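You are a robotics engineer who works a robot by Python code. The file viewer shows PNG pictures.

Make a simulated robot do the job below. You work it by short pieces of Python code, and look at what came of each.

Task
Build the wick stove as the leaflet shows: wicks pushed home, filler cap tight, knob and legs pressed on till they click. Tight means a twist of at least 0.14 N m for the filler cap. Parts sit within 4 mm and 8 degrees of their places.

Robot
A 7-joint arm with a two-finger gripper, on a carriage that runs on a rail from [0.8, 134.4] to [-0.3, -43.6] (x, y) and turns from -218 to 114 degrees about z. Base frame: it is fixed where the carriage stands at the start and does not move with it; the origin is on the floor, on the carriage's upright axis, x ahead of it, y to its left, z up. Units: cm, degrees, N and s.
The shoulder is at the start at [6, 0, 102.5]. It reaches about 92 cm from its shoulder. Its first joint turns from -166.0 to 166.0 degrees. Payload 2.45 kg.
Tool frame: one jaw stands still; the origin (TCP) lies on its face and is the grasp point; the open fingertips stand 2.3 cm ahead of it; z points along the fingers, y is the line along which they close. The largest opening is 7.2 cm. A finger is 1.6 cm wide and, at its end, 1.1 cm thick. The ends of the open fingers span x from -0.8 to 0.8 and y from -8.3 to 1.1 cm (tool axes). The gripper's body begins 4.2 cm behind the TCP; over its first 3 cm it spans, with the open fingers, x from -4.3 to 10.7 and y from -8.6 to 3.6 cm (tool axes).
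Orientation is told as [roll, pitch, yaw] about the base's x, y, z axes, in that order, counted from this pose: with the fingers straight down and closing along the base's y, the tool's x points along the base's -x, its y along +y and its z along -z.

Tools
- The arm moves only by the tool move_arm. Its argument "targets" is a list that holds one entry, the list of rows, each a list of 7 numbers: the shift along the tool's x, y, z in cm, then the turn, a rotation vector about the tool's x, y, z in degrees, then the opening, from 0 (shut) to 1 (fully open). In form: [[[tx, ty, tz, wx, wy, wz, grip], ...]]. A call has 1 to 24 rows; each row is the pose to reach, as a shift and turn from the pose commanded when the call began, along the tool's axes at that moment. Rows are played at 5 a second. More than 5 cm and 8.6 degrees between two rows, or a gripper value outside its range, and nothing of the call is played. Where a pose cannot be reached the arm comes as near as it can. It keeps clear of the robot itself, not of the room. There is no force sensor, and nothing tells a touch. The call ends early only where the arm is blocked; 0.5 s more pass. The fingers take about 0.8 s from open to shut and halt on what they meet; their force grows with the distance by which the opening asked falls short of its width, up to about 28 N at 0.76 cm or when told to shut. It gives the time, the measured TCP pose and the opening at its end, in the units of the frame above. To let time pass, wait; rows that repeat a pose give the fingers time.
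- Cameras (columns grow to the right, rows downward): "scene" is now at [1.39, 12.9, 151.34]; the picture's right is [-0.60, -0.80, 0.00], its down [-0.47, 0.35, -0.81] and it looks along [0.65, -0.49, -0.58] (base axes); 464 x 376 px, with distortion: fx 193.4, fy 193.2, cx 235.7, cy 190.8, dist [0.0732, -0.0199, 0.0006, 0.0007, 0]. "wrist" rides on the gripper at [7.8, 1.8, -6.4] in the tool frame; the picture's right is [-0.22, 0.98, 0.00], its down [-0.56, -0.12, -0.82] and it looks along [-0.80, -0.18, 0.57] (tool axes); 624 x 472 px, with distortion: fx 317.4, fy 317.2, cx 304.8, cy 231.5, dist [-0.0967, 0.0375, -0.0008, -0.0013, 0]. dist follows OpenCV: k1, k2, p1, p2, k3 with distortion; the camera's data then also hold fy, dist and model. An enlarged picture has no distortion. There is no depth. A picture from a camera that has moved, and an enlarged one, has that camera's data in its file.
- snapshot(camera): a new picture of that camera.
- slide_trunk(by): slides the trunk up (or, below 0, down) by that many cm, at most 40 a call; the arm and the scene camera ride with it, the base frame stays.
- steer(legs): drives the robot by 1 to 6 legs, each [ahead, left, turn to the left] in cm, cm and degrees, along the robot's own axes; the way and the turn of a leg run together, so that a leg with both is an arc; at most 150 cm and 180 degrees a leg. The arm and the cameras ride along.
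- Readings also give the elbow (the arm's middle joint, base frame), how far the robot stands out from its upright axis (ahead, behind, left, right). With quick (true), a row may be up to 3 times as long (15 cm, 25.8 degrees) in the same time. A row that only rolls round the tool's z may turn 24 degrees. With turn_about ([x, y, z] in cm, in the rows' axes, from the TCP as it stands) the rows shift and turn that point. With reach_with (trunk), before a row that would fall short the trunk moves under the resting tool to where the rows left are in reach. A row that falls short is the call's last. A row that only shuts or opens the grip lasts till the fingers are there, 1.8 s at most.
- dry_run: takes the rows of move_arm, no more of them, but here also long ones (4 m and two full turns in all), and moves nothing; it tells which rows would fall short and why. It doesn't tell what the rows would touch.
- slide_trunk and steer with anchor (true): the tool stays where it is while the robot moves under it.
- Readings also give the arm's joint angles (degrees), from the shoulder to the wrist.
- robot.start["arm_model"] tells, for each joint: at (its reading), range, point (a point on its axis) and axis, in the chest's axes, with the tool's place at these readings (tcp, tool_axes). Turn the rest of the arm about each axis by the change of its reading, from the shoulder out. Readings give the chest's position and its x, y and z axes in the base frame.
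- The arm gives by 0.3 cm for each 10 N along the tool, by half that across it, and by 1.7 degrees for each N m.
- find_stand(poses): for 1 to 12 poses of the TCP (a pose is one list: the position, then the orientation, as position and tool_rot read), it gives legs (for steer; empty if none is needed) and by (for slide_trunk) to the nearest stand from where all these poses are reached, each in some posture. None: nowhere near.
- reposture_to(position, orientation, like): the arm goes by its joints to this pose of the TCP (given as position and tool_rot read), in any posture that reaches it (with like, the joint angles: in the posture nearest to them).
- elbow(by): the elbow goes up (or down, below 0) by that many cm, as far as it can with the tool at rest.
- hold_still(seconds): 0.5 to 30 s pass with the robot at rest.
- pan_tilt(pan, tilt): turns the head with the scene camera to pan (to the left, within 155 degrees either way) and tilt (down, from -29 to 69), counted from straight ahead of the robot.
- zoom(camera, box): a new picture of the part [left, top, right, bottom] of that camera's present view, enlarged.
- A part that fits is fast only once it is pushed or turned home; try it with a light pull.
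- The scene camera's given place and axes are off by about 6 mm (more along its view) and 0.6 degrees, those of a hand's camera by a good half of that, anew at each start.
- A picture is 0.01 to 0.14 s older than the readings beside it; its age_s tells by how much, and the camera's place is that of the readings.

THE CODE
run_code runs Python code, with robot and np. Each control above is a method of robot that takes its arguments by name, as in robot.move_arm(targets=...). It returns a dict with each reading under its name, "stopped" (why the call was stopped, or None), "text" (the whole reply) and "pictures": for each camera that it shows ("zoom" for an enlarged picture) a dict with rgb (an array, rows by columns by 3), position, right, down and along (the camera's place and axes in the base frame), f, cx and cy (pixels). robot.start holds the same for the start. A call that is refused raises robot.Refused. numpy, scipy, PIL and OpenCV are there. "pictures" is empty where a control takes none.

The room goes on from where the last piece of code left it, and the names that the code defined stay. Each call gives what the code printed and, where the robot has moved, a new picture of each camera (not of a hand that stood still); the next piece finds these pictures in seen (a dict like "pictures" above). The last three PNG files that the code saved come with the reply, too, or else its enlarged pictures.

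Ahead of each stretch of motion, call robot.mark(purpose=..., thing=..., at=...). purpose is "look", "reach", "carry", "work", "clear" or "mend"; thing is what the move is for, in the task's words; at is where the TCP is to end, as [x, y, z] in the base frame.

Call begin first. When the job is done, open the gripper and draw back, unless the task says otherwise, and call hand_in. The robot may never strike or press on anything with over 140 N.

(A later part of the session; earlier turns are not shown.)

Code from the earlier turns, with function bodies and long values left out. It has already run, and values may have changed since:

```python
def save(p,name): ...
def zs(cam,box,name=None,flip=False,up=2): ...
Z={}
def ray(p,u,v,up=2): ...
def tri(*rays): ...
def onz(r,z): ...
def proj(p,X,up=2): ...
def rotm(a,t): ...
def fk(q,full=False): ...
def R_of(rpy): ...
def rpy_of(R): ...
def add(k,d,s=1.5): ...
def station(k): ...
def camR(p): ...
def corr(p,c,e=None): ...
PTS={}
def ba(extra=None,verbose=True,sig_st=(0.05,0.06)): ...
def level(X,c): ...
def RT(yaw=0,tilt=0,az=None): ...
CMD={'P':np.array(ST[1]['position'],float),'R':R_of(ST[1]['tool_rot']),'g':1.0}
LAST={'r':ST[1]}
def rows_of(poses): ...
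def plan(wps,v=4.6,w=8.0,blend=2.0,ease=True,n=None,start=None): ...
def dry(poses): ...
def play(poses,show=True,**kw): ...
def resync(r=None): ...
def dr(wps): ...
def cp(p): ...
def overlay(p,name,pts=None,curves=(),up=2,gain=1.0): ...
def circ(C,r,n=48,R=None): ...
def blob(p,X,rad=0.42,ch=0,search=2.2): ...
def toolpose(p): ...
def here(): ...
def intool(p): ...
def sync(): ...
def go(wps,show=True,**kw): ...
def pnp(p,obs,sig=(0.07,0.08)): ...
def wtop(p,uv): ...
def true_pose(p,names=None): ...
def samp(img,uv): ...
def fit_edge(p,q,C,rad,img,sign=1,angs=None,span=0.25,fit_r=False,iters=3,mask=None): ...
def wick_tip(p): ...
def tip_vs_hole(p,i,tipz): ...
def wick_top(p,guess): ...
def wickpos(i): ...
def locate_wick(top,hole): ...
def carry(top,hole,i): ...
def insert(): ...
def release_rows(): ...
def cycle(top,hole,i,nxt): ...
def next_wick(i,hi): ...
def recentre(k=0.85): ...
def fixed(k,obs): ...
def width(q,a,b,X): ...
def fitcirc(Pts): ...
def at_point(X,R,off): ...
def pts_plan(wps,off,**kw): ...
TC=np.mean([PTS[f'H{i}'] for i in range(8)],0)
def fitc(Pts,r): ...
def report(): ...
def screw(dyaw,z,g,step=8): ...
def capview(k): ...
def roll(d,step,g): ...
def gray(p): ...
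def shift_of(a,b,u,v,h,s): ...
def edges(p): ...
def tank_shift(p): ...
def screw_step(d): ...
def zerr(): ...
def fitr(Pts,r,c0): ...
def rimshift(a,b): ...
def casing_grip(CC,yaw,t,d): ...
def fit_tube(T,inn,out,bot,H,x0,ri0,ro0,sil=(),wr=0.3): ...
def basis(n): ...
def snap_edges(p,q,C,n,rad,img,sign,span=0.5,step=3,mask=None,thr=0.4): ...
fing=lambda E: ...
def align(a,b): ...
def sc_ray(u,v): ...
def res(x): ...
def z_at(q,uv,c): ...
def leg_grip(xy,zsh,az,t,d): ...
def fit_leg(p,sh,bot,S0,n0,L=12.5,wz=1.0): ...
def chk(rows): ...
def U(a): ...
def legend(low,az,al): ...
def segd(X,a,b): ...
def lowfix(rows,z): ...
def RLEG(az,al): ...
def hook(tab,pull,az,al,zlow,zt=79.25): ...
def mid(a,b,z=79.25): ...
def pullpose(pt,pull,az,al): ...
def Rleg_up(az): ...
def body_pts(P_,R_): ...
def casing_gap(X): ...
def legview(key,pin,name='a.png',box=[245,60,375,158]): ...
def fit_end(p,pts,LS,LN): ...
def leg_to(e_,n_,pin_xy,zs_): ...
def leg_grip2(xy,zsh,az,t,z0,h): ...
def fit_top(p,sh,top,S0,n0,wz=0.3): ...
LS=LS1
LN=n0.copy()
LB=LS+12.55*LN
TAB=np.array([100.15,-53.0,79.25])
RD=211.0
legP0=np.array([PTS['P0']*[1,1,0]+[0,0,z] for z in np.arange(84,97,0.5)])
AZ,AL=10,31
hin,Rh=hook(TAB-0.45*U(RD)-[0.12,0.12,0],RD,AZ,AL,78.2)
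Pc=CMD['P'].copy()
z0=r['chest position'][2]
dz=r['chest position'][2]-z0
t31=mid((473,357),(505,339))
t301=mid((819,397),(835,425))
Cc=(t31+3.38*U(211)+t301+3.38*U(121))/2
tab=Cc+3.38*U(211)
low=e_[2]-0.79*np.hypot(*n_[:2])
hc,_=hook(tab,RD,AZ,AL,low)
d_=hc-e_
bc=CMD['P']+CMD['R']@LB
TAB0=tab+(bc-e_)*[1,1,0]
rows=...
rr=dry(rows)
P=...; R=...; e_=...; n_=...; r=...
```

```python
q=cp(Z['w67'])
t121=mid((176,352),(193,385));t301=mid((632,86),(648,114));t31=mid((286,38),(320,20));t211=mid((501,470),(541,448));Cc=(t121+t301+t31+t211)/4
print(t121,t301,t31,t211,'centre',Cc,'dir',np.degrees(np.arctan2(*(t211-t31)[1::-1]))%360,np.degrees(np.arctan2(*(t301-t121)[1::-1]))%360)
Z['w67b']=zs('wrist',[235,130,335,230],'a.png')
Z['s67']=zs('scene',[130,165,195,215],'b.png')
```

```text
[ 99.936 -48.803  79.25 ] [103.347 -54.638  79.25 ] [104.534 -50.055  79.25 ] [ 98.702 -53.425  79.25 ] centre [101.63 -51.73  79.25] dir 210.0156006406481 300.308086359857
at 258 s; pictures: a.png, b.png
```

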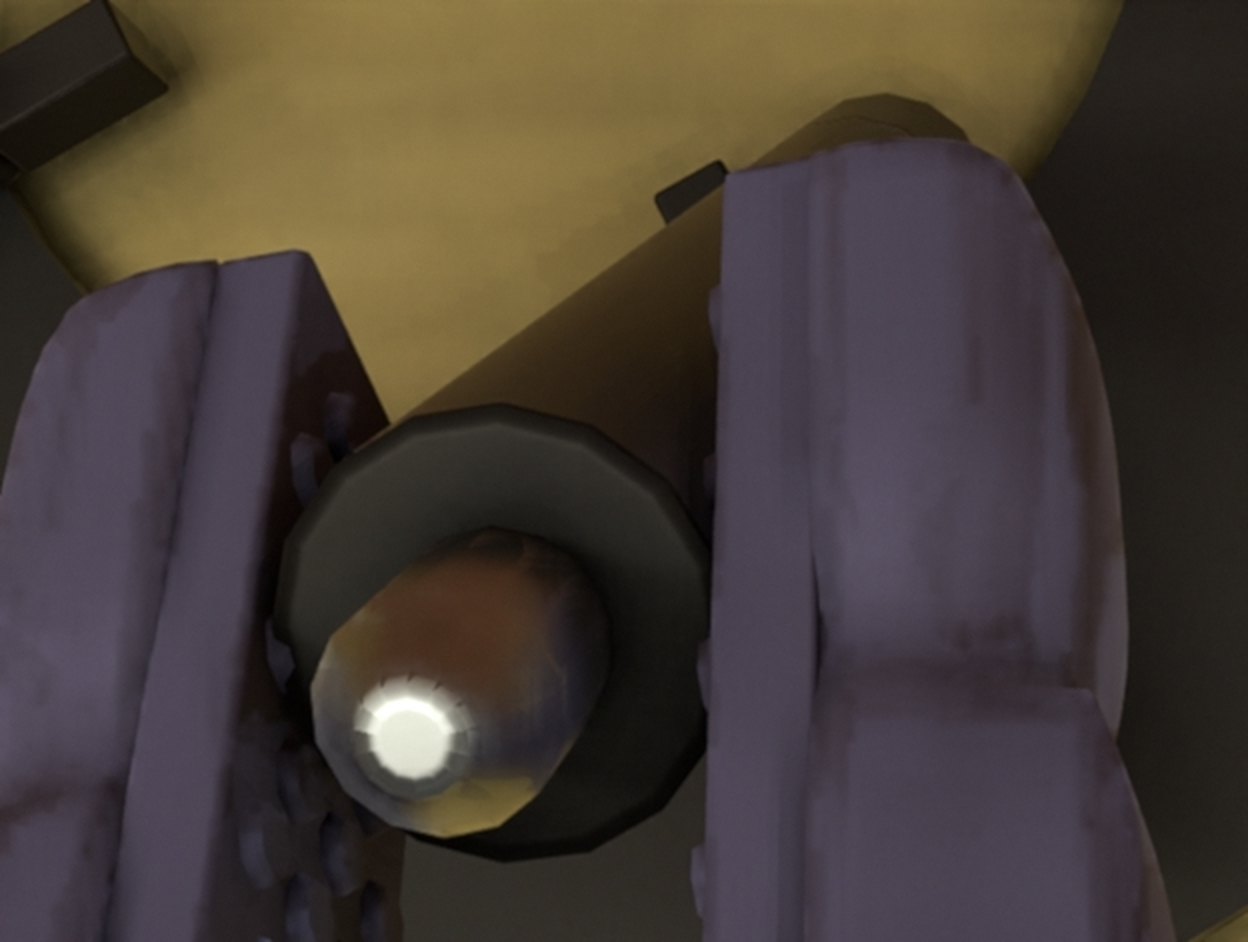

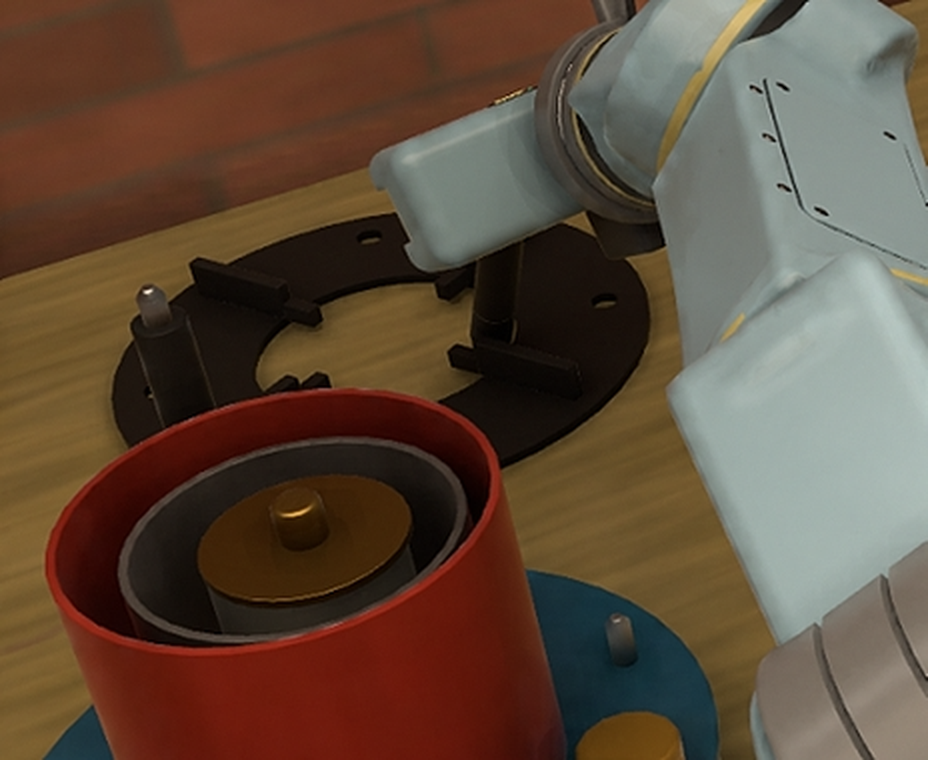

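```python
shp=[(498,404),(592,426),(665,480),(706,553),(702,752),(665,810),(595,852),(505,862),(420,843),(283,650),(273,600),(287,540),(330,472),(405,420)]
S_,n_t,e=fit_top(Z['w67b'],shp,(411,738),LS,LN,wz=0.05);print(S_,n_t,e,np.degrees(np.arctan2(-n_t[0],n_t[2])))
LS,LN,e=fit_leg(Z['w67b'],shp,[(840,101),(885,93),(930,105),(962,128)],S_,n_t,L=12.55,wz=0.05)
LB=LS+12.55*LN;TL=np.degrees(np.arctan2(-LN[0],LN[2]));print(LS,LN,LB,e,TL)
P,R=toolpose(Z['w67b']);e_=P+R@LB;n_=R@LN;al=np.degrees(np.arccos(-n_[2]));print('end',e_,'alpha',al,'az',np.degrees(np.arctan2(n_[1],n_[0])),'low',e_[2]-0.79*np.hypot(*n_[:2]))
d=e_-Cc;print('in plate coords: along rib',d@U(210),'lateral',d@U(300),'r',np.hypot(*d[:2]))
overlay(Z['s67'],'b.png',gain=2.2,up=3,pts={'end':e_},curves=[circ(e_+n_*(-z),0.79,24,np.stack([*basis(n_),n_],1)) for z in (0,2)])
print(LAST['r']['text'])
```

```text
[ 0.499 -0.681  0.324] [-0.578  0.003  0.816] 0.024174021584585148 35.29335952900388
[ 0.545 -0.664  0.282] [-0.571 -0.002  0.821] [-6.616 -0.686 10.589] 0.025466582435350826 34.788111233655194
end [ 98.541 -54.869  79.149] alpha 26.275348064471014 az 9.964282668492823 low 78.79956553628801
in plate coords: along rib 4.2445367288547695 lateral 1.1738213902349195 r 4.40385611694685
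time_s: 257.7
position: [92.69, -56.71, 90.14]
tool_rot: [0.2, 61.1, -169.9]
gripper_width: 1.4
joint angles: [7.5, 78.6, -30.3, 20.5, 65.9, 40.6, 114.1]
elbow: [45.39, -51.19, 99.21]
joints allow a turn about the tool's z of: [60.0, -290.0]
trunk travel left (down, up): [-42.8, 16.2]
robot x, y, heading: [-0.38, -43.08, -0.7]
stands out: [95.6, 22.8, 198.8, 21.8]
chest position: [-0.28, -43.32, 94.42]
chest axes: [[0.9999, -0.0108, 0.0], [0.0108, 0.9999, 0.0001], [0.0, -0.0001, 1.0]]
head pan, tilt: [-36.9, 35.6]
at 258 s; pictures: b.png
```

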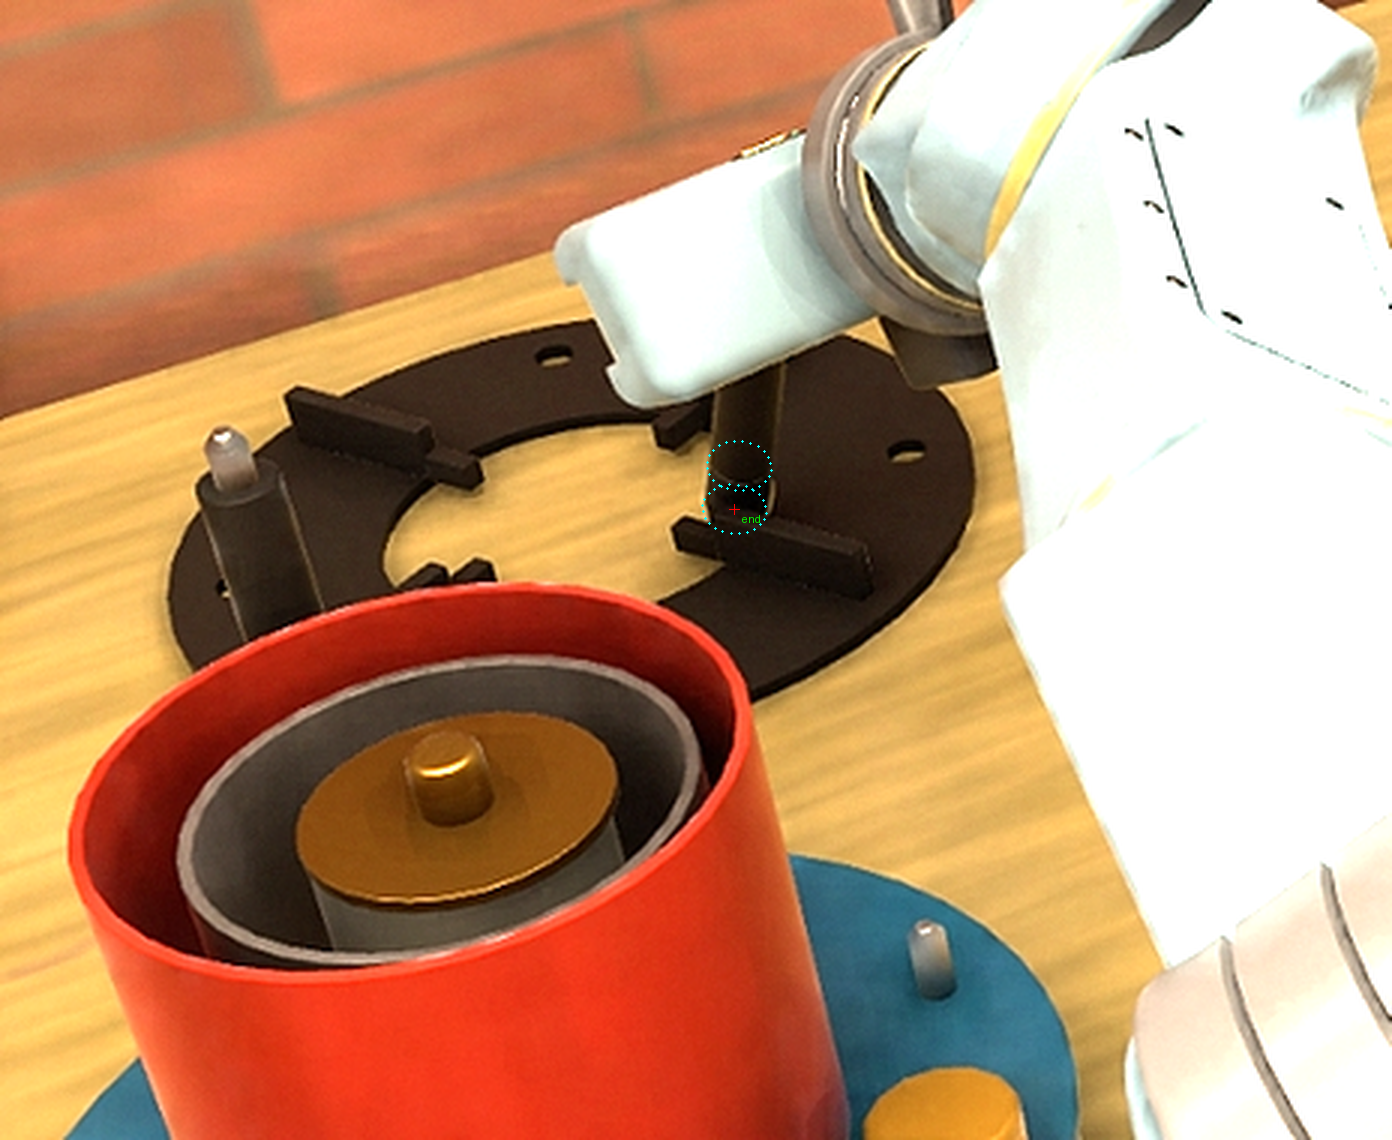

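```python
p0=CMD['P'].copy();Rv=CMD['R']
robot.mark(purpose='work',thing='top plate (turn its near rib toward the hand)',at=[round(float(v),1) for v in p0+3.0*U(133)])
r=play([(p0+s*U(133),Rv,0.0) for s in (0.3,1.0,1.9,2.7,3.1)])
Z['w68']=zs('wrist',[130,0,430,226]);overlay(Z['w68'],'a.png',pts={},gain=1.8)
Z['w68b']=zs('wrist',[235,130,335,230],'b.png')
```

```text
t 259.2 pos [ 90.49 -54.33  90.26] err [0.1   0.085 0.35 ] rot err [ 0.02 -0.41  0.01] w 1.46 q [4.1, 67.9, -19.6, 44.2, 76.8, 32.2, 93.8] trunk 94.42
at 259 s; pictures: scene, wrist, a.png, b.png
```

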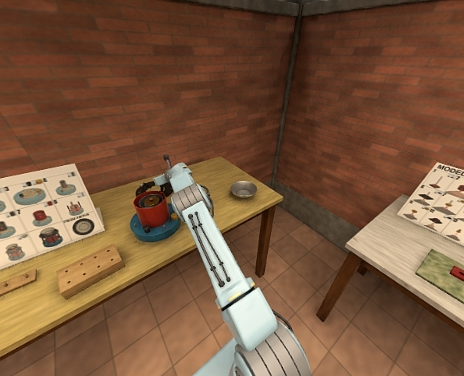

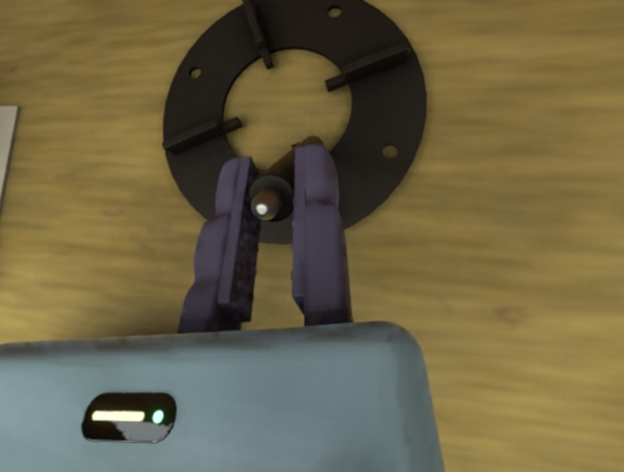

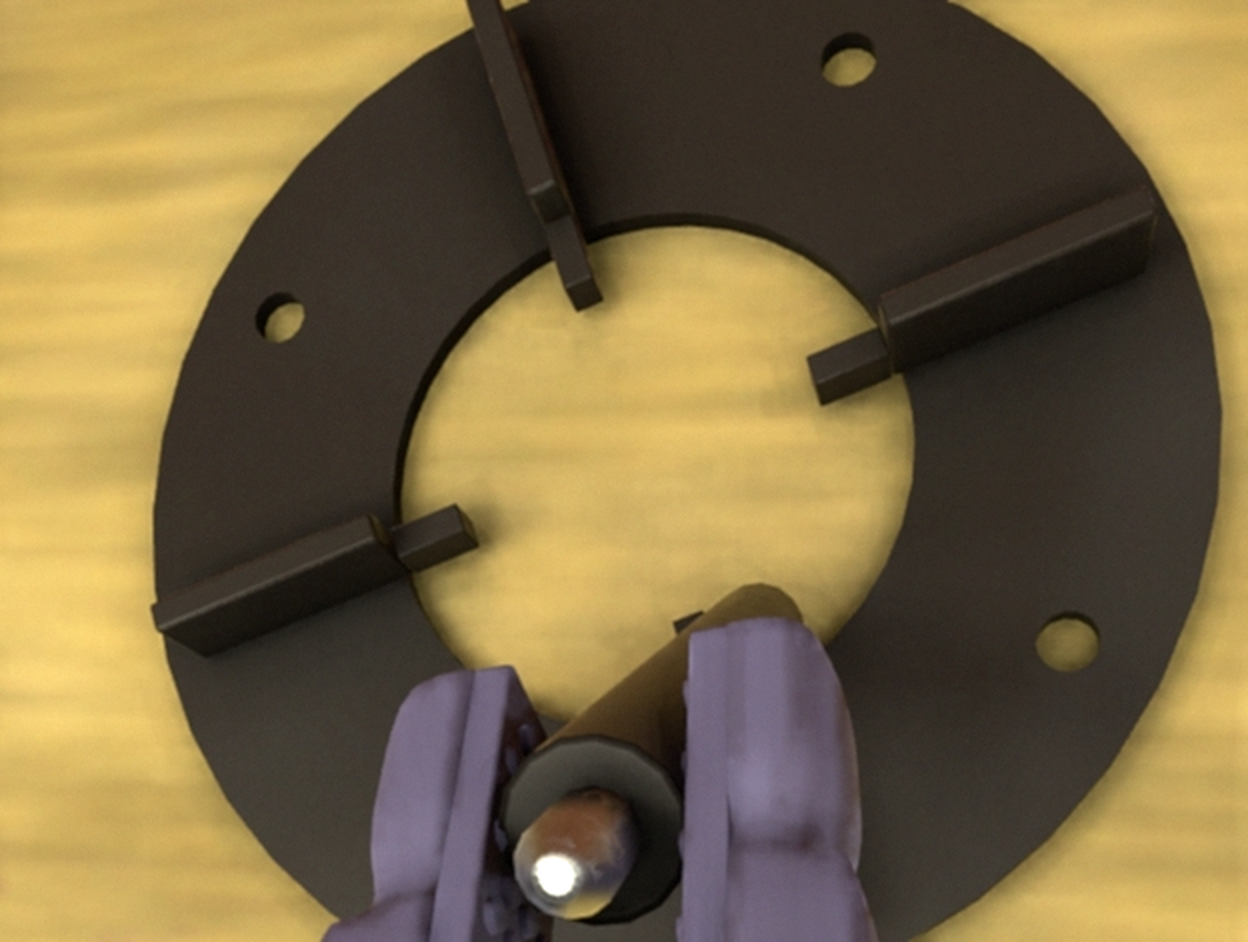

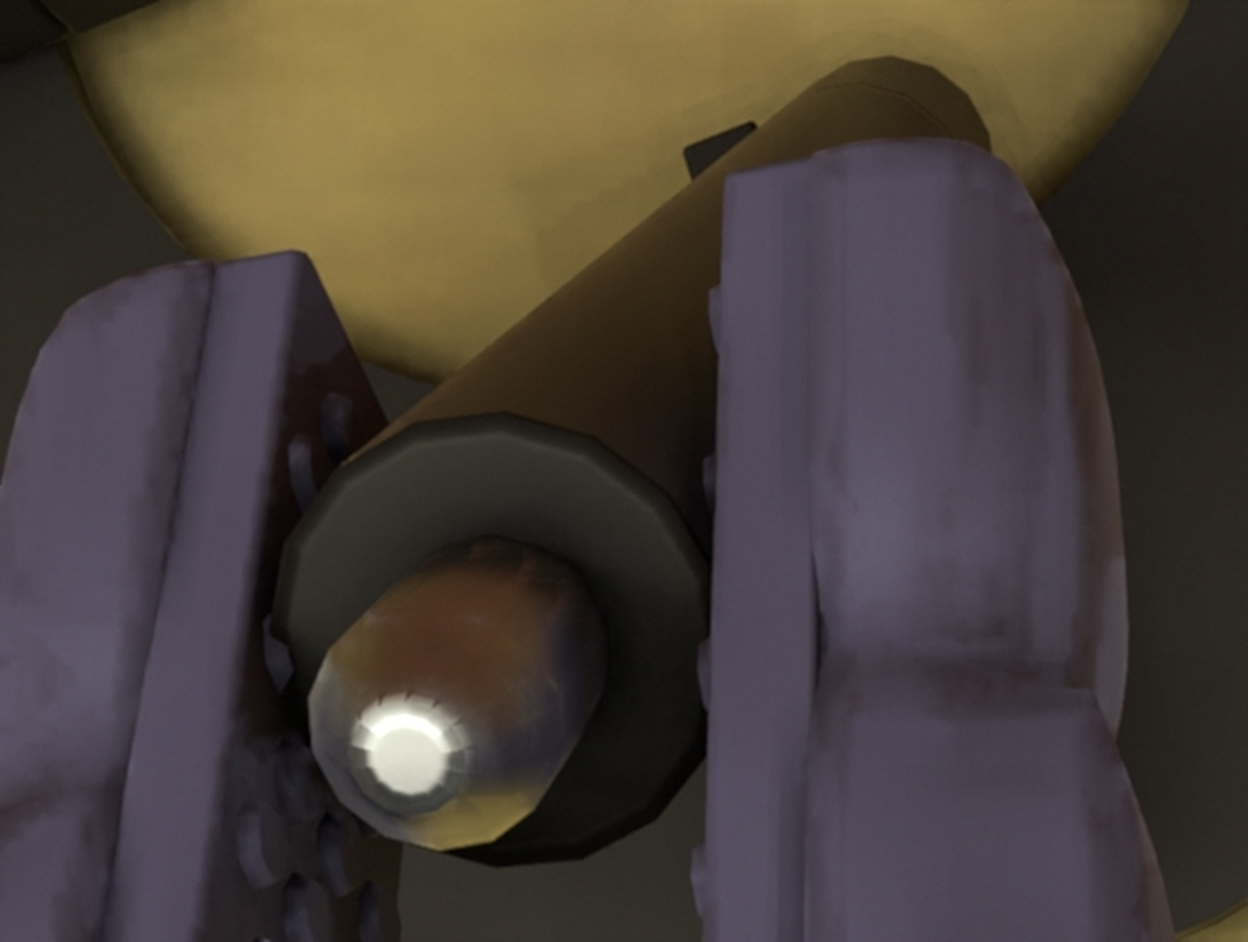

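```python
q=cp(Z['w68'])
Hs=[onz(ray(q,*uv),78.4) for uv in ((280,317),(848,58),(1067,641))];PC3=(Hs[0]+Hs[2])/2;A3=np.degrees(np.arctan2(*(Hs[0]-Hs[2])[1::-1]))+135;print(np.round(Hs,2),PC3,'near rib',A3)
print('rib end r',[np.linalg.norm(onz(ray(q,*uv),80.0)[:2]-PC3[:2]).round(2) for uv in ((153,610),(163,630),(1143,188),(1155,212),(880,297),(890,318))],'rim r',[np.linalg.norm(onz(ray(q,*uv),78.4)[:2]-PC3[:2]).round(2) for uv in ((1221,420),(1160,680),(230,805),(160,450))])
shp=[(498,410),(590,432),(665,486),(706,560),(702,757),(655,818),(582,860),(495,867),(440,853),(281,655),(271,605),(285,545),(328,478),(408,424)]
LS,LN,e=fit_leg(Z['w68b'],shp,[(850,62),(890,55),(932,67),(967,95),(989,130)],LS,LN,L=12.55,wz=0.05)
LB=LS+12.55*LN;TL=np.degrees(np.arctan2(-LN[0],LN[2]));print(LS,LN,LB,e,TL)
LNu=LN*[1,0,1];LNu/=np.linalg.norm(LNu)      # unloaded, it lies flat between the pads
LN=LNu;LB=LS+12.55*LN
R0=Rleg_up(22);tgt=PTS['P1']*[1,1,0]+[-0.15,-0.05,85.6]
b0=CMD['P']+CMD['R']@LB
rows=pts_plan([(b0+[0,-0.6,4.0],RLEG(10,26)),((86,-52,91.5),RLEG(12,12)),((77,-46.5,96.3),RLEG(16,2)),(tgt+[0,-0.5,11],R0),(tgt+[0,0,7],R0),(tgt,R0)],LB,v=4.0,blend=1.5)
chk(rows);print(len(rows),'leg to P0 leg',min(segd(legP0,P_+R_@LB,P_+R_@LS) for P_,R_,g in rows).round(1),'leg to casing',[casing_gap(P_+R_@LB).round(1) for P_,R_,g in rows])
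print('body',[round(float(casing_gap(body_pts(P_,R_))),1) for P_,R_,g in rows])
def to_pts(X,Y): return np.linalg.norm(X[:,None]-Y[None],axis=2).min()
print('body to P0 leg',[round(float(to_pts(body_pts(P_,R_),legP0)),1) for P_,R_,g in rows])
rr=dry(rows)
```

```text
[[103.65 -42.13  78.4 ]
 [108.09 -53.27  78.4 ]
 [ 96.93 -57.68  78.4 ]] [100.289 -49.905  78.4  ] near rib 201.6219127947782
rib end r [np.float64(9.3), np.float64(9.21), np.float64(9.3), np.float64(9.33), np.float64(4.84), np.float64(4.87)] rim r [np.float64(10.16), np.float64(10.16), np.float64(10.19), np.float64(10.18)]
[ 0.548 -0.665  0.257] [-0.553  0.004  0.833] [-6.396 -0.613 10.711] 0.023107773724815206 33.597142277479286
max step 3.85 4.06
wrist dist [70.8, 71.2, 70.5, 69.9, 69.5, 68.9, 68.2, 67.6, 66.7, 65.6, 64.6, 63.8, 62.3, 60.8, 59.8, 59.4]
16 leg to P0 leg 5.7 leg to casing [np.float64(20.5), np.float64(20.3), np.float64(17.9), np.float64(15.1), np.float64(12.4), np.float64(9.4), np.float64(5.9), np.float64(3.1), np.float64(2.8), np.float64(2.9), np.float64(3.0), np.float64(3.0), np.float64(2.0), np.float64(2.2), np.float64(2.2), np.float64(2.2)]
body [2.5, 3.2, 4.5, 5.5, 8.2, 10.9, 10.9, 12.0, 12.9, 13.0, 13.1, 13.0, 9.9, 6.1, 3.5, 2.2]
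body to P0 leg [6.4, 6.7, 6.0, 6.3, 8.4, 10.3, 9.8, 10.6, 11.4, 11.6, 12.4, 13.9, 12.6, 11.0, 10.6, 10.6]
every row is in reach
at 259 s; pictures: scene, wrist
```

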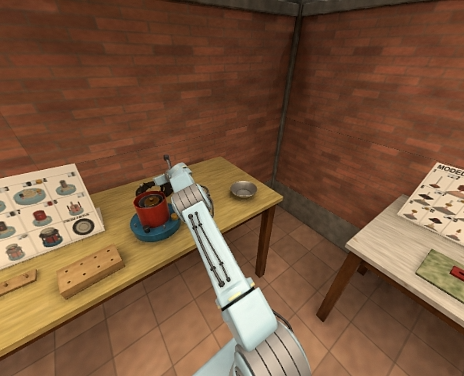

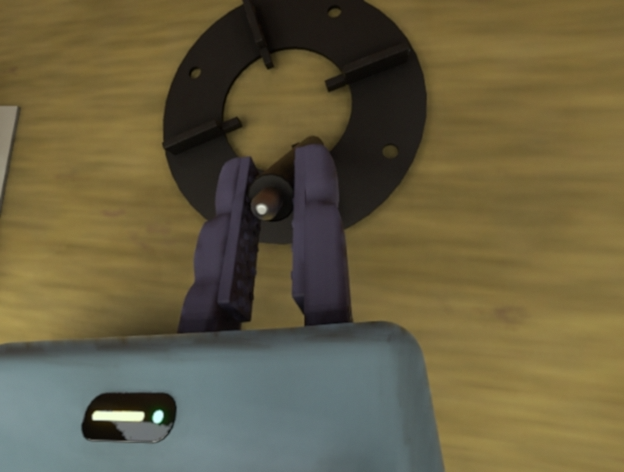

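```python
robot.mark(purpose='carry',thing='leg',at=[round(float(v),1) for v in tgt-[0,0,2.6]-R0@LB])
r=play(rows)
Z['w69']=zs('wrist',[235,130,335,230]);overlay(Z['w69'],'b.png',pts={'P1':PTS['P1']},gain=1.5)
Z['w69b']=zs('wrist',[180,0,624,336]);P,R=toolpose(Z['w69b']);print('end',P+R@LB,R@LN)
overlay(Z['w69b'],'a.png',pts={k:PTS[k] for k in ('P0','P1','P2','P3')},gain=1.5,curves=[circ(np.r_[TC[:2],83],10.36,180)])
Z['s69']=zs('scene',[125,195,175,240]);overlay(Z['s69'],'c.png',pts={'P1':PTS['P1'],'end':P+R@LB},gain=1.5)
```

```text
t 263.6 pos [ 71.27 -34.2   98.09] err [ 0.103 -0.106  0.029] rot err [-0.   -0.44 -0.01] w 1.45 q [-29.3, 39.5, -38.2, 84.6, 43.9, 47.0, 112.3] trunk 94.44
end [ 71.62  -33.13   85.586] [ 0.008  0.    -1.   ]
at 264 s; pictures: scene, wrist, b.png, a.png, c.png
```

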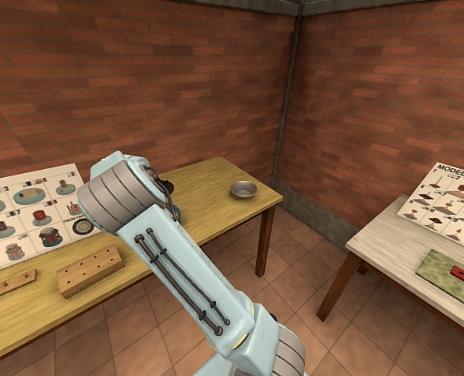

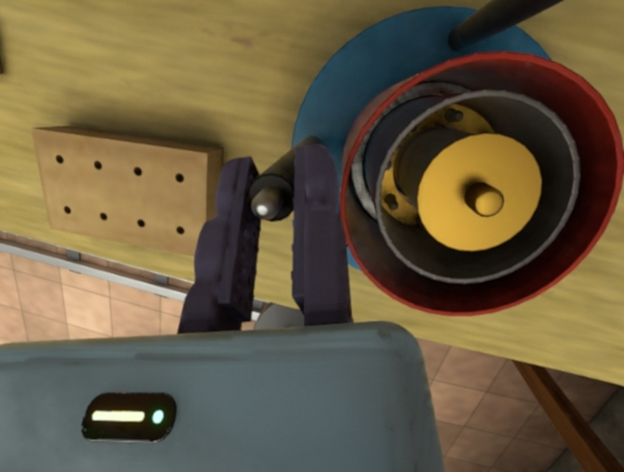

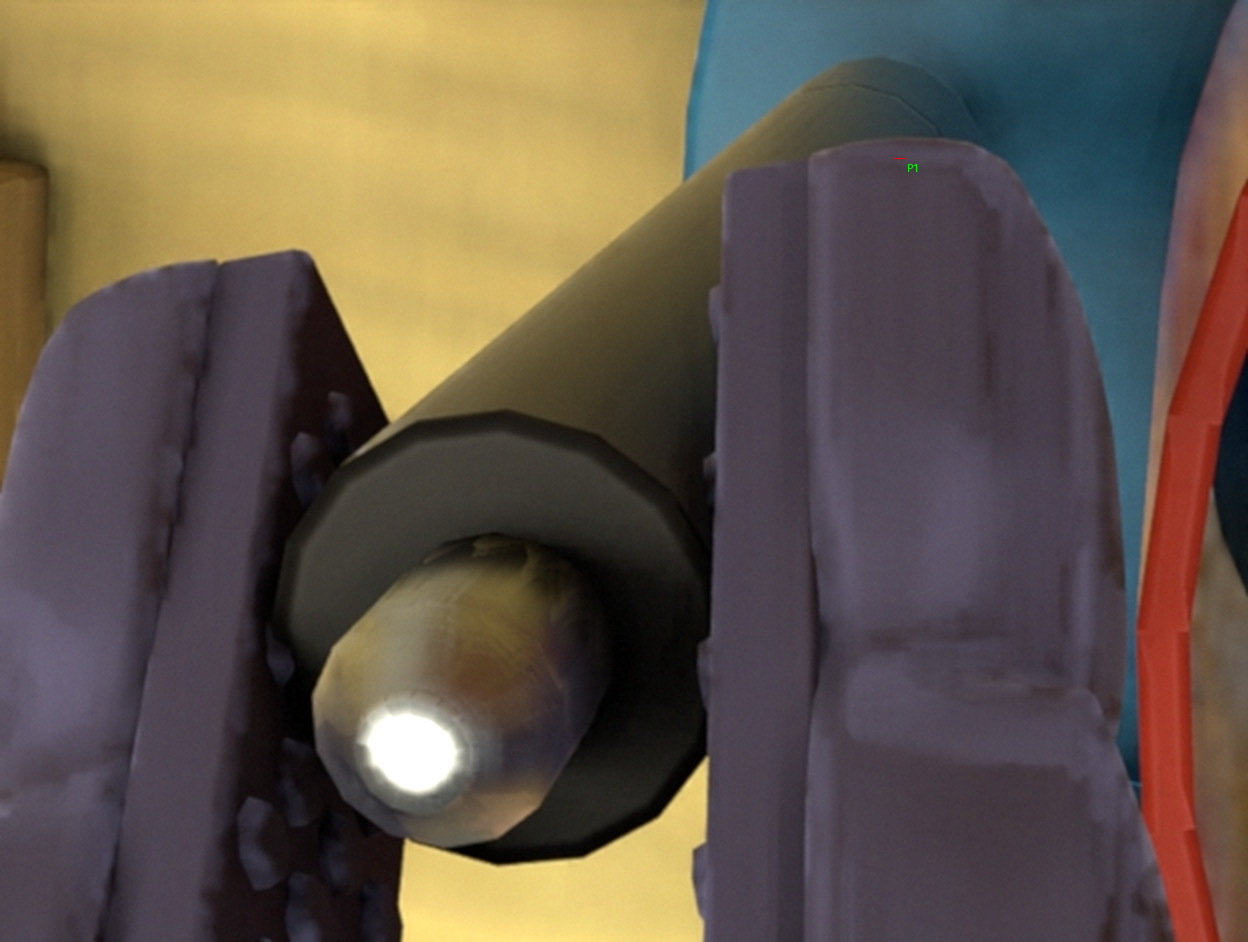

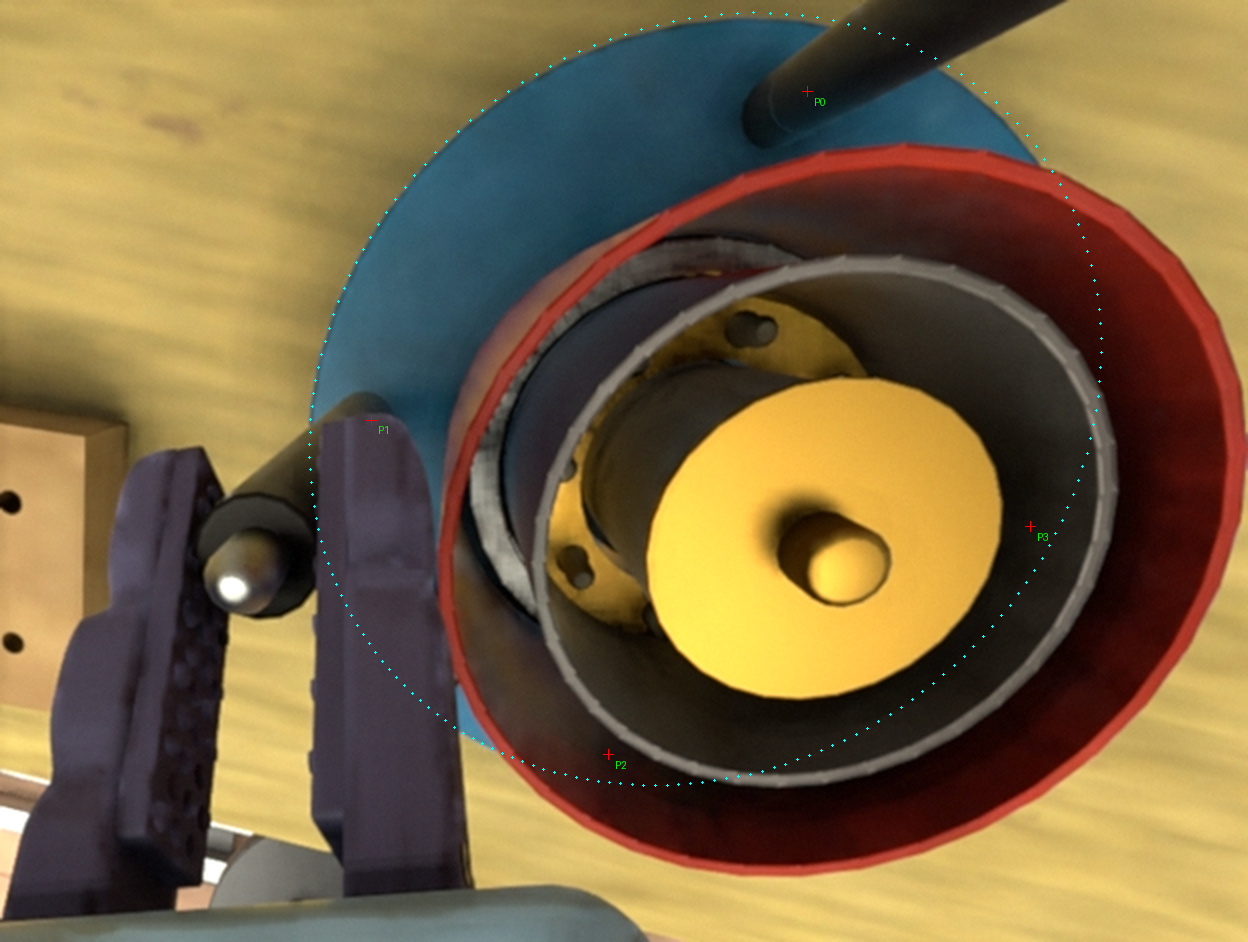

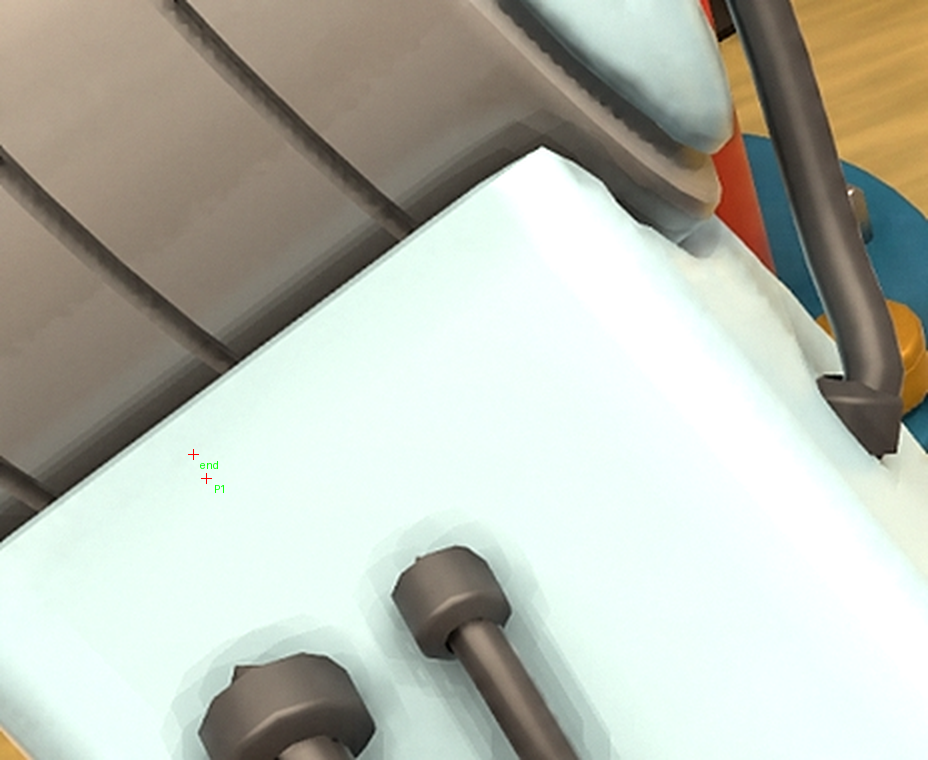

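```python
p=Z['w69b'];q=cp(p);rgb=p['rgb'].astype(float);blue=rgb[...,2]-rgb[...,0]
angs=np.r_[np.arange(-28,-13,2),np.arange(6,92,2)]
print(fit_edge(p,q,np.r_[TC[:2],83.0],10.37,blue,sign=-1,angs=angs,span=0.4,fit_r=True),fit_edge(p,q,np.r_[TC[:2],83.0],10.37,blue,sign=-1,angs=angs,span=0.4))
print('P0 foot',fitr([onz(ray(q,*uv),83.0) for uv in [(752,93),(744,108),(742,125),(748,140),(763,148),(778,145)]],0.79,PTS['P0']),PTS['P0'])
for k,an in (('w59b',np.arange(-105,100,3)),):
    p_=Z[k];r_=p_['rgb'].astype(float);print(fit_edge(p_,cp(p_),np.r_[TC[:2],83.0],10.37,r_[...,2]-r_[...,0],sign=-1,angs=an,span=0.4))
LN2,e=fit_end(Z['w69'],[(842,63),(880,56),(924,68),(959,97),(980,130)],LS+0.05*LN,LN);P,R=toolpose(Z['w69']);print(LN2,e,'end',P+R@(LS+12.55*LN2),R@LN2)
```

```text
(array([ 72.048, -41.595,  83.   ]), np.float64(10.318169534109066), 0.008819158212196143, 46) (array([ 72.002, -41.633,  83.   ]), 10.37, 0.011336959552931347, 46)
P0 foot (array([ 80.562, -41.132]), np.float64(0.058)) [ 80.602 -41.179  84.713]
(array([ 72.147, -41.555,  83.   ]), 10.37, 0.014387708431102375, 66)
[-0.553 -0.001  0.833] 0.007929960302128669 end [ 71.62  -33.119  85.586] [ 0.008  0.001 -1.   ]
at 264 s; pictures: none, as the robot has not moved
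```

```python
LN=LN2;LB=LS+12.55*LN;e_=P+R@LB;n_=R@LN
Cas=fitcirc([onz(ray(q,*uv),93.47) for uv in [(439,590),(460,465),(520,345),(600,255),(740,172),(905,143),(1060,175),(1180,260),(1243,420),(1210,620),(1080,770),(900,860),(760,875),(600,835),(500,760),(455,680)]]);print('casing',Cas)
print('finger gap',[(np.linalg.norm((P+R@np.array(v))[:2]-Cas[0][:2])-6.05).round(2) for v in ([-0.8,1.1,2.27],[-0.8,1.35,1.7],[0,1.2,2.27])],[((P+R@np.array(v))[2]-2.6).round(2) for v in ([-0.8,1.1,2.27],[-0.8,1.35,1.7],[0,1.2,2.27])])
def seat_leg(e_,n_,pin_xy,key,pin):
    r=play(leg_to(e_,n_,pin_xy,(85.3,84.9,84.4,84.0)))
    P,R=here();z1=(P+R@LB)[2];z2=(np.array(r['position'])+R_of(r['tool_rot'])@LB)[2];print('end',P+R@LB,z2)
    if (z1+z2)/2>84.3: print('NOT ENTERED');return
    robot.mark(purpose='work',thing='leg (press home)',at=[round(float(v),1) for v in CMD['P']-[0,0,1.0]])
    p0=CMD['P'].copy();Rv=CMD['R']
    r=play([(p0-[0,0,z],Rv,0.0) for z in (0.5,1.0,1.45,1.8)])
    Z[key+'p']=zs('wrist',[180,0,624,336]);P,R=toolpose(Z[key+'p']);print('pressed: end',P+R@LB,np.array(r['position'])+R_of(r['tool_rot'])@LB)
    p0=CMD['P'].copy();up=(P[2]+r['position'][2])/2-p0[2]+0.2
    r=play([(p0+[0,0,z],Rv,0.0) for z in (0.45*up,0.85*up,up)])
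    Z[key+'t']=zs('wrist',[180,0,624,336]);P,R=toolpose(Z[key+'t']);print('pulled: end',P+R@LB,np.array(r['position'])+R_of(r['tool_rot'])@LB)
    for k,nm in (('p','a.png'),('t','b.png')): overlay(Z[key+k],nm,pts={},gain=1.5)
seat_leg(e_,n_,[71.55,-33.15],'w70','P1')
```

```text
casing (array([ 71.981, -41.388,   6.084]), np.float64(0.07528618457886527))
finger gap [np.float64(0.57), np.float64(0.21), np.float64(0.78)] [np.float64(93.12), np.float64(93.59), np.float64(93.57)]
t 264.6 pos [ 71.38 -34.13  96.64] err [ 0.188 -0.02   0.162] rot err [ 0.08 -0.22 -0.04] w 1.45 q [-28.7, 40.4, -37.2, 85.4, 45.3, 45.9, 111.4] trunk 94.44
end [ 71.548 -33.141  84.07 ] 84.1781936872057
t 265.7 pos [ 71.31 -34.08  95.66] err [0.118 0.03  0.982] rot err [-0.04 -0.38 -0.05] w 1.45 q [-28.3, 41.0, -36.3, 86.1, 47.0, 44.3, 110.4] trunk 94.41
pressed: end [ 71.553 -33.169  83.02 ] [ 71.604 -33.252  83.197]
t 267.3 pos [ 71.29 -33.95  95.74] err [ 0.098  0.16  -0.03 ] rot err [-0.12 -0.19  0.05] w 1.45 q [-28.7, 40.9, -36.8, 85.7, 46.0, 44.9, 111.1] trunk 94.3
pulled: end [ 71.648 -32.96   83.32 ] [ 71.542 -33.138  83.275]
at 267 s; pictures: scene, wrist, a.png, b.png
```

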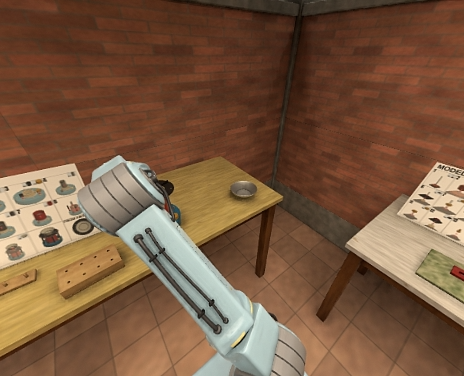

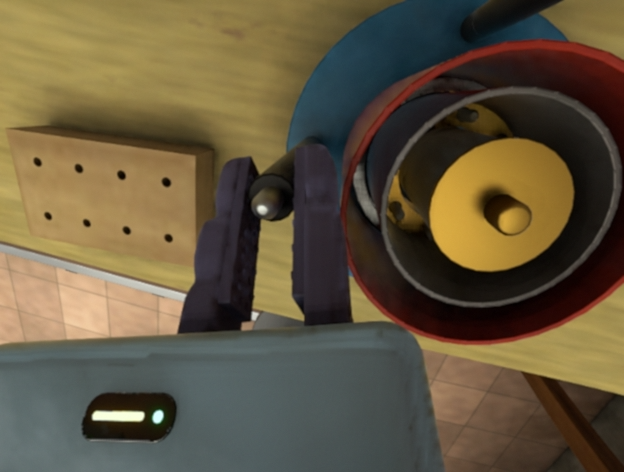

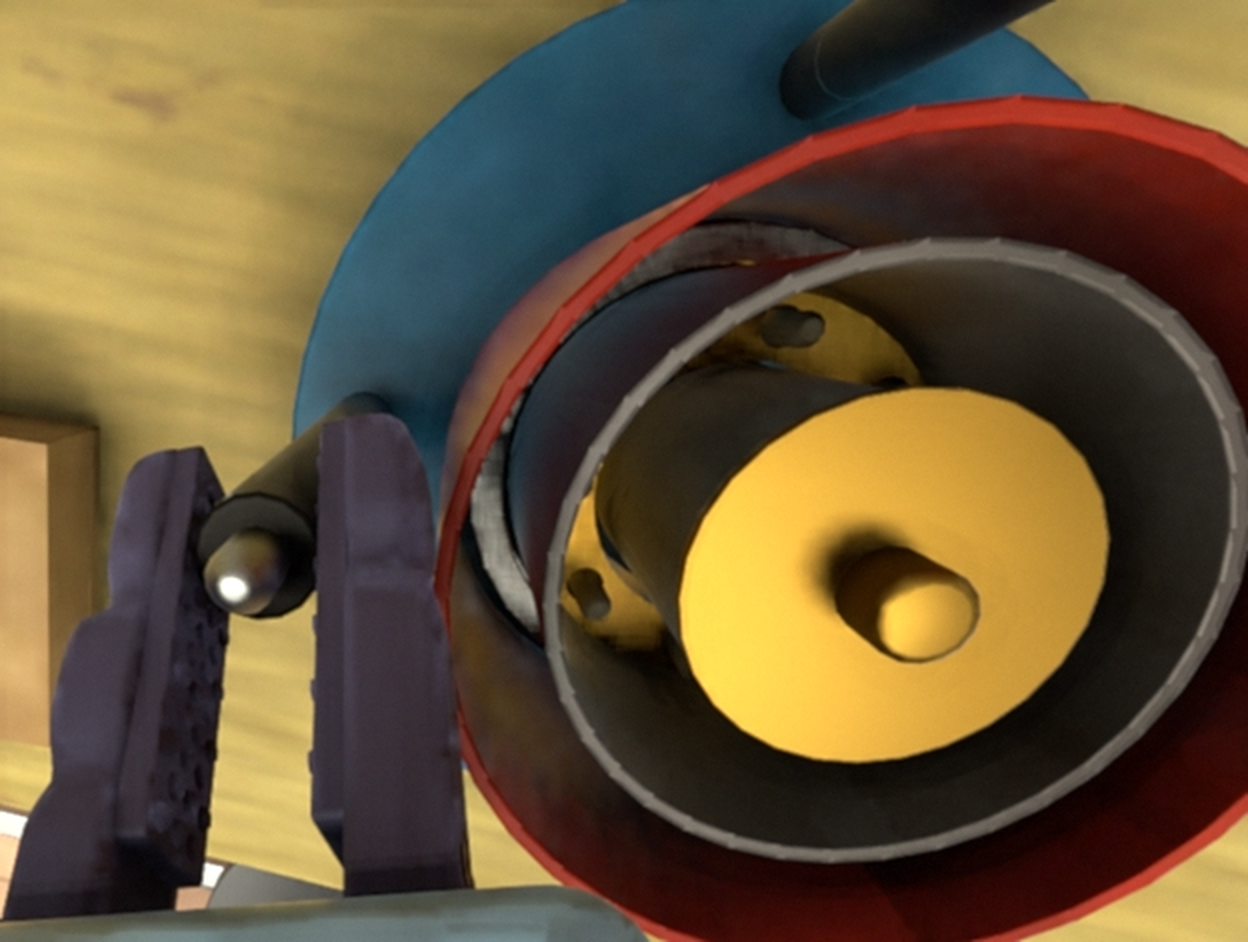

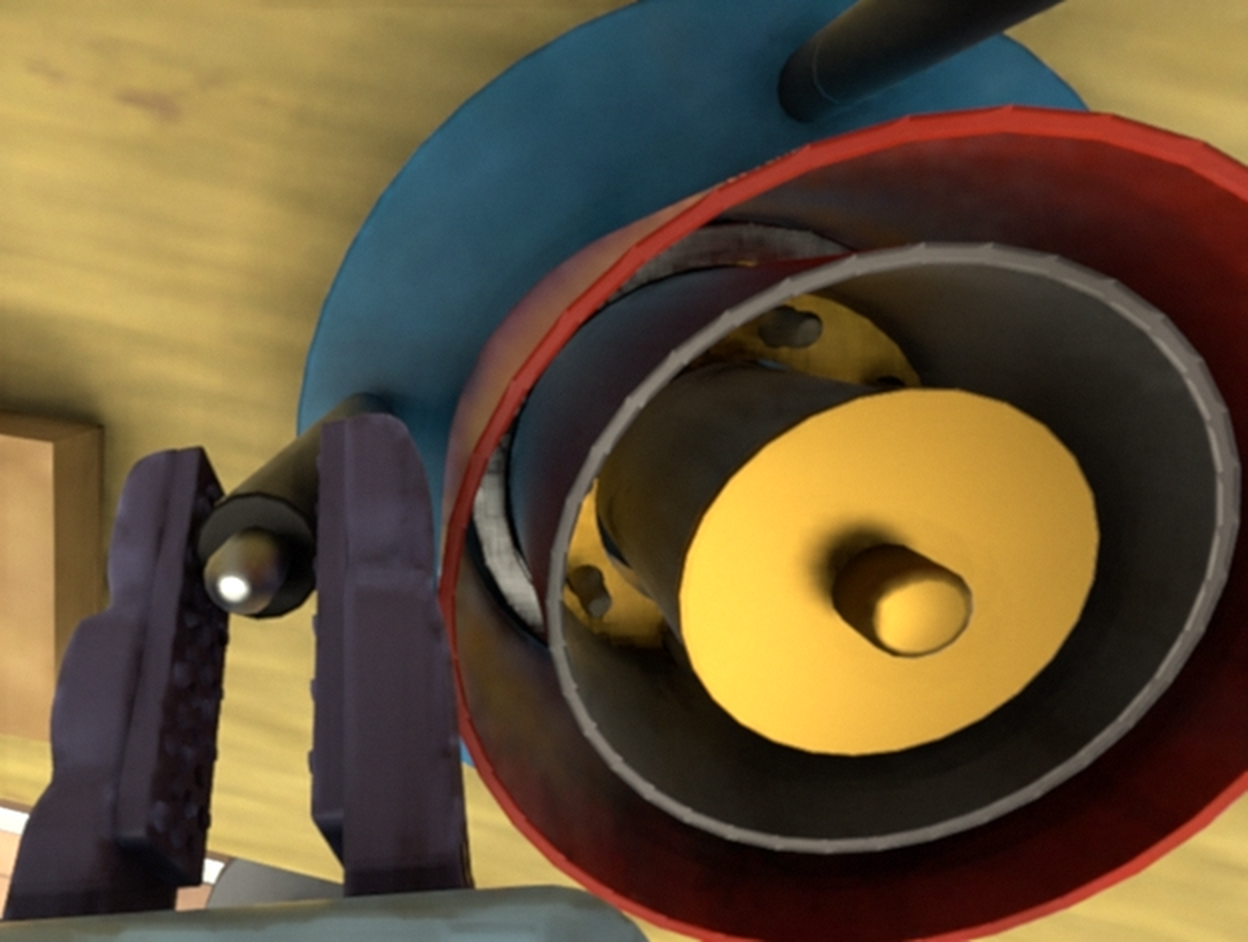

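```python
def disc_scale(p):
    rgb=p['rgb'].astype(float);m=(rgb[...,0]>110)&(rgb[...,0]-rgb[...,2]>70)&(rgb[...,1]>0.55*rgb[...,0])&(rgb[...,1]<0.8*rgb[...,0])
    return m
def rel_rise(a,b,pts):
    """shift of tank features between two pictures"""
    A,B=edges(a),edges(b);return [shift_of(A,B,u,v,(22,22),12) for u,v in pts]
robot.mark(purpose='mend',thing='leg (lift clear and press home again)',at=[round(float(v),1) for v in CMD['P']-[0,0,0.2]])
p0=CMD['P'].copy();Rv=CMD['R'];seat=p0-[0,0,0.2]
r=play([(seat+[0,0,z],Rv,0.0) for z in (0.9,1.7,2.2,2.2,1.7,1.0,0.3,-0.35,-0.9,-1.25)])
Z['w71p']=zs('wrist',[180,0,624,336]);P,R=toolpose(Z['w71p']);print('pressed: end',P+R@LB,np.array(r['position'])+R_of(r['tool_rot'])@LB)
r=play([(seat+[0,0,z],Rv,0.0) for z in (-0.6,-0.05,0.15)])
Z['w71t']=zs('wrist',[180,0,624,336]);P,R=toolpose(Z['w71t']);print('pulled: end',P+R@LB,np.array(r['position'])+R_of(r['tool_rot'])@LB)
F=((545,240),(430,378),(345,300),(400,45),(590,60))
print('first try',rel_rise(Z['w70p'],Z['w70t'],F));print('press1 vs press2',rel_rise(Z['w70p'],Z['w71p'],F));print('second try',rel_rise(Z['w71p'],Z['w71t'],F))
for k,nm in (('p','a.png'),('t','b.png')): overlay(Z['w71'+k],nm,pts={},gain=1.5)
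```

```text
t 269.5 pos [ 71.15 -34.13  95.45] err [-0.042 -0.02   1.13 ] rot err [ 0.11 -0.53 -0.  ] w 1.45 q [-28.2, 41.1, -36.2, 86.1, 47.1, 44.1, 110.4] trunk 94.4
pressed: end [ 71.616 -33.186  83.06 ] [ 71.477 -33.269  82.99 ]
t 270.3 pos [ 71.18 -34.12  95.45] err [-0.012 -0.01  -0.27 ] rot err [-0.   -0.25  0.1 ] w 1.45 q [-28.4, 40.9, -36.4, 86.1, 46.5, 44.4, 110.7] trunk 94.42
pulled: end [ 71.611 -33.135  83.026] [ 71.445 -33.283  82.987]
first try [(np.int64(-5), np.int64(-1), 0.99), (np.int64(-1), np.int64(-4), 0.97), (np.int64(0), np.int64(-2), 0.98), (np.int64(-1), np.int64(2), 0.89), (np.int64(-6), np.int64(5), 0.98)]
press1 vs press2 [(np.int64(0), np.int64(0), 0.99), (np.int64(1), np.int64(0), 0.97), (np.int64(0), np.int64(0), 0.99), (np.int64(0), np.int64(0), 0.92), (np.int64(0), np.int64(0), 1.0)]
second try [(np.int64(0), np.int64(1), 0.99), (np.int64(0), np.int64(0), 0.98), (np.int64(0), np.int64(0), 0.98), (np.int64(0), np.int64(0), 0.91), (np.int64(1), np.int64(2), 0.99)]
at 270 s; pictures: scene, wrist, a.png, b.png
```

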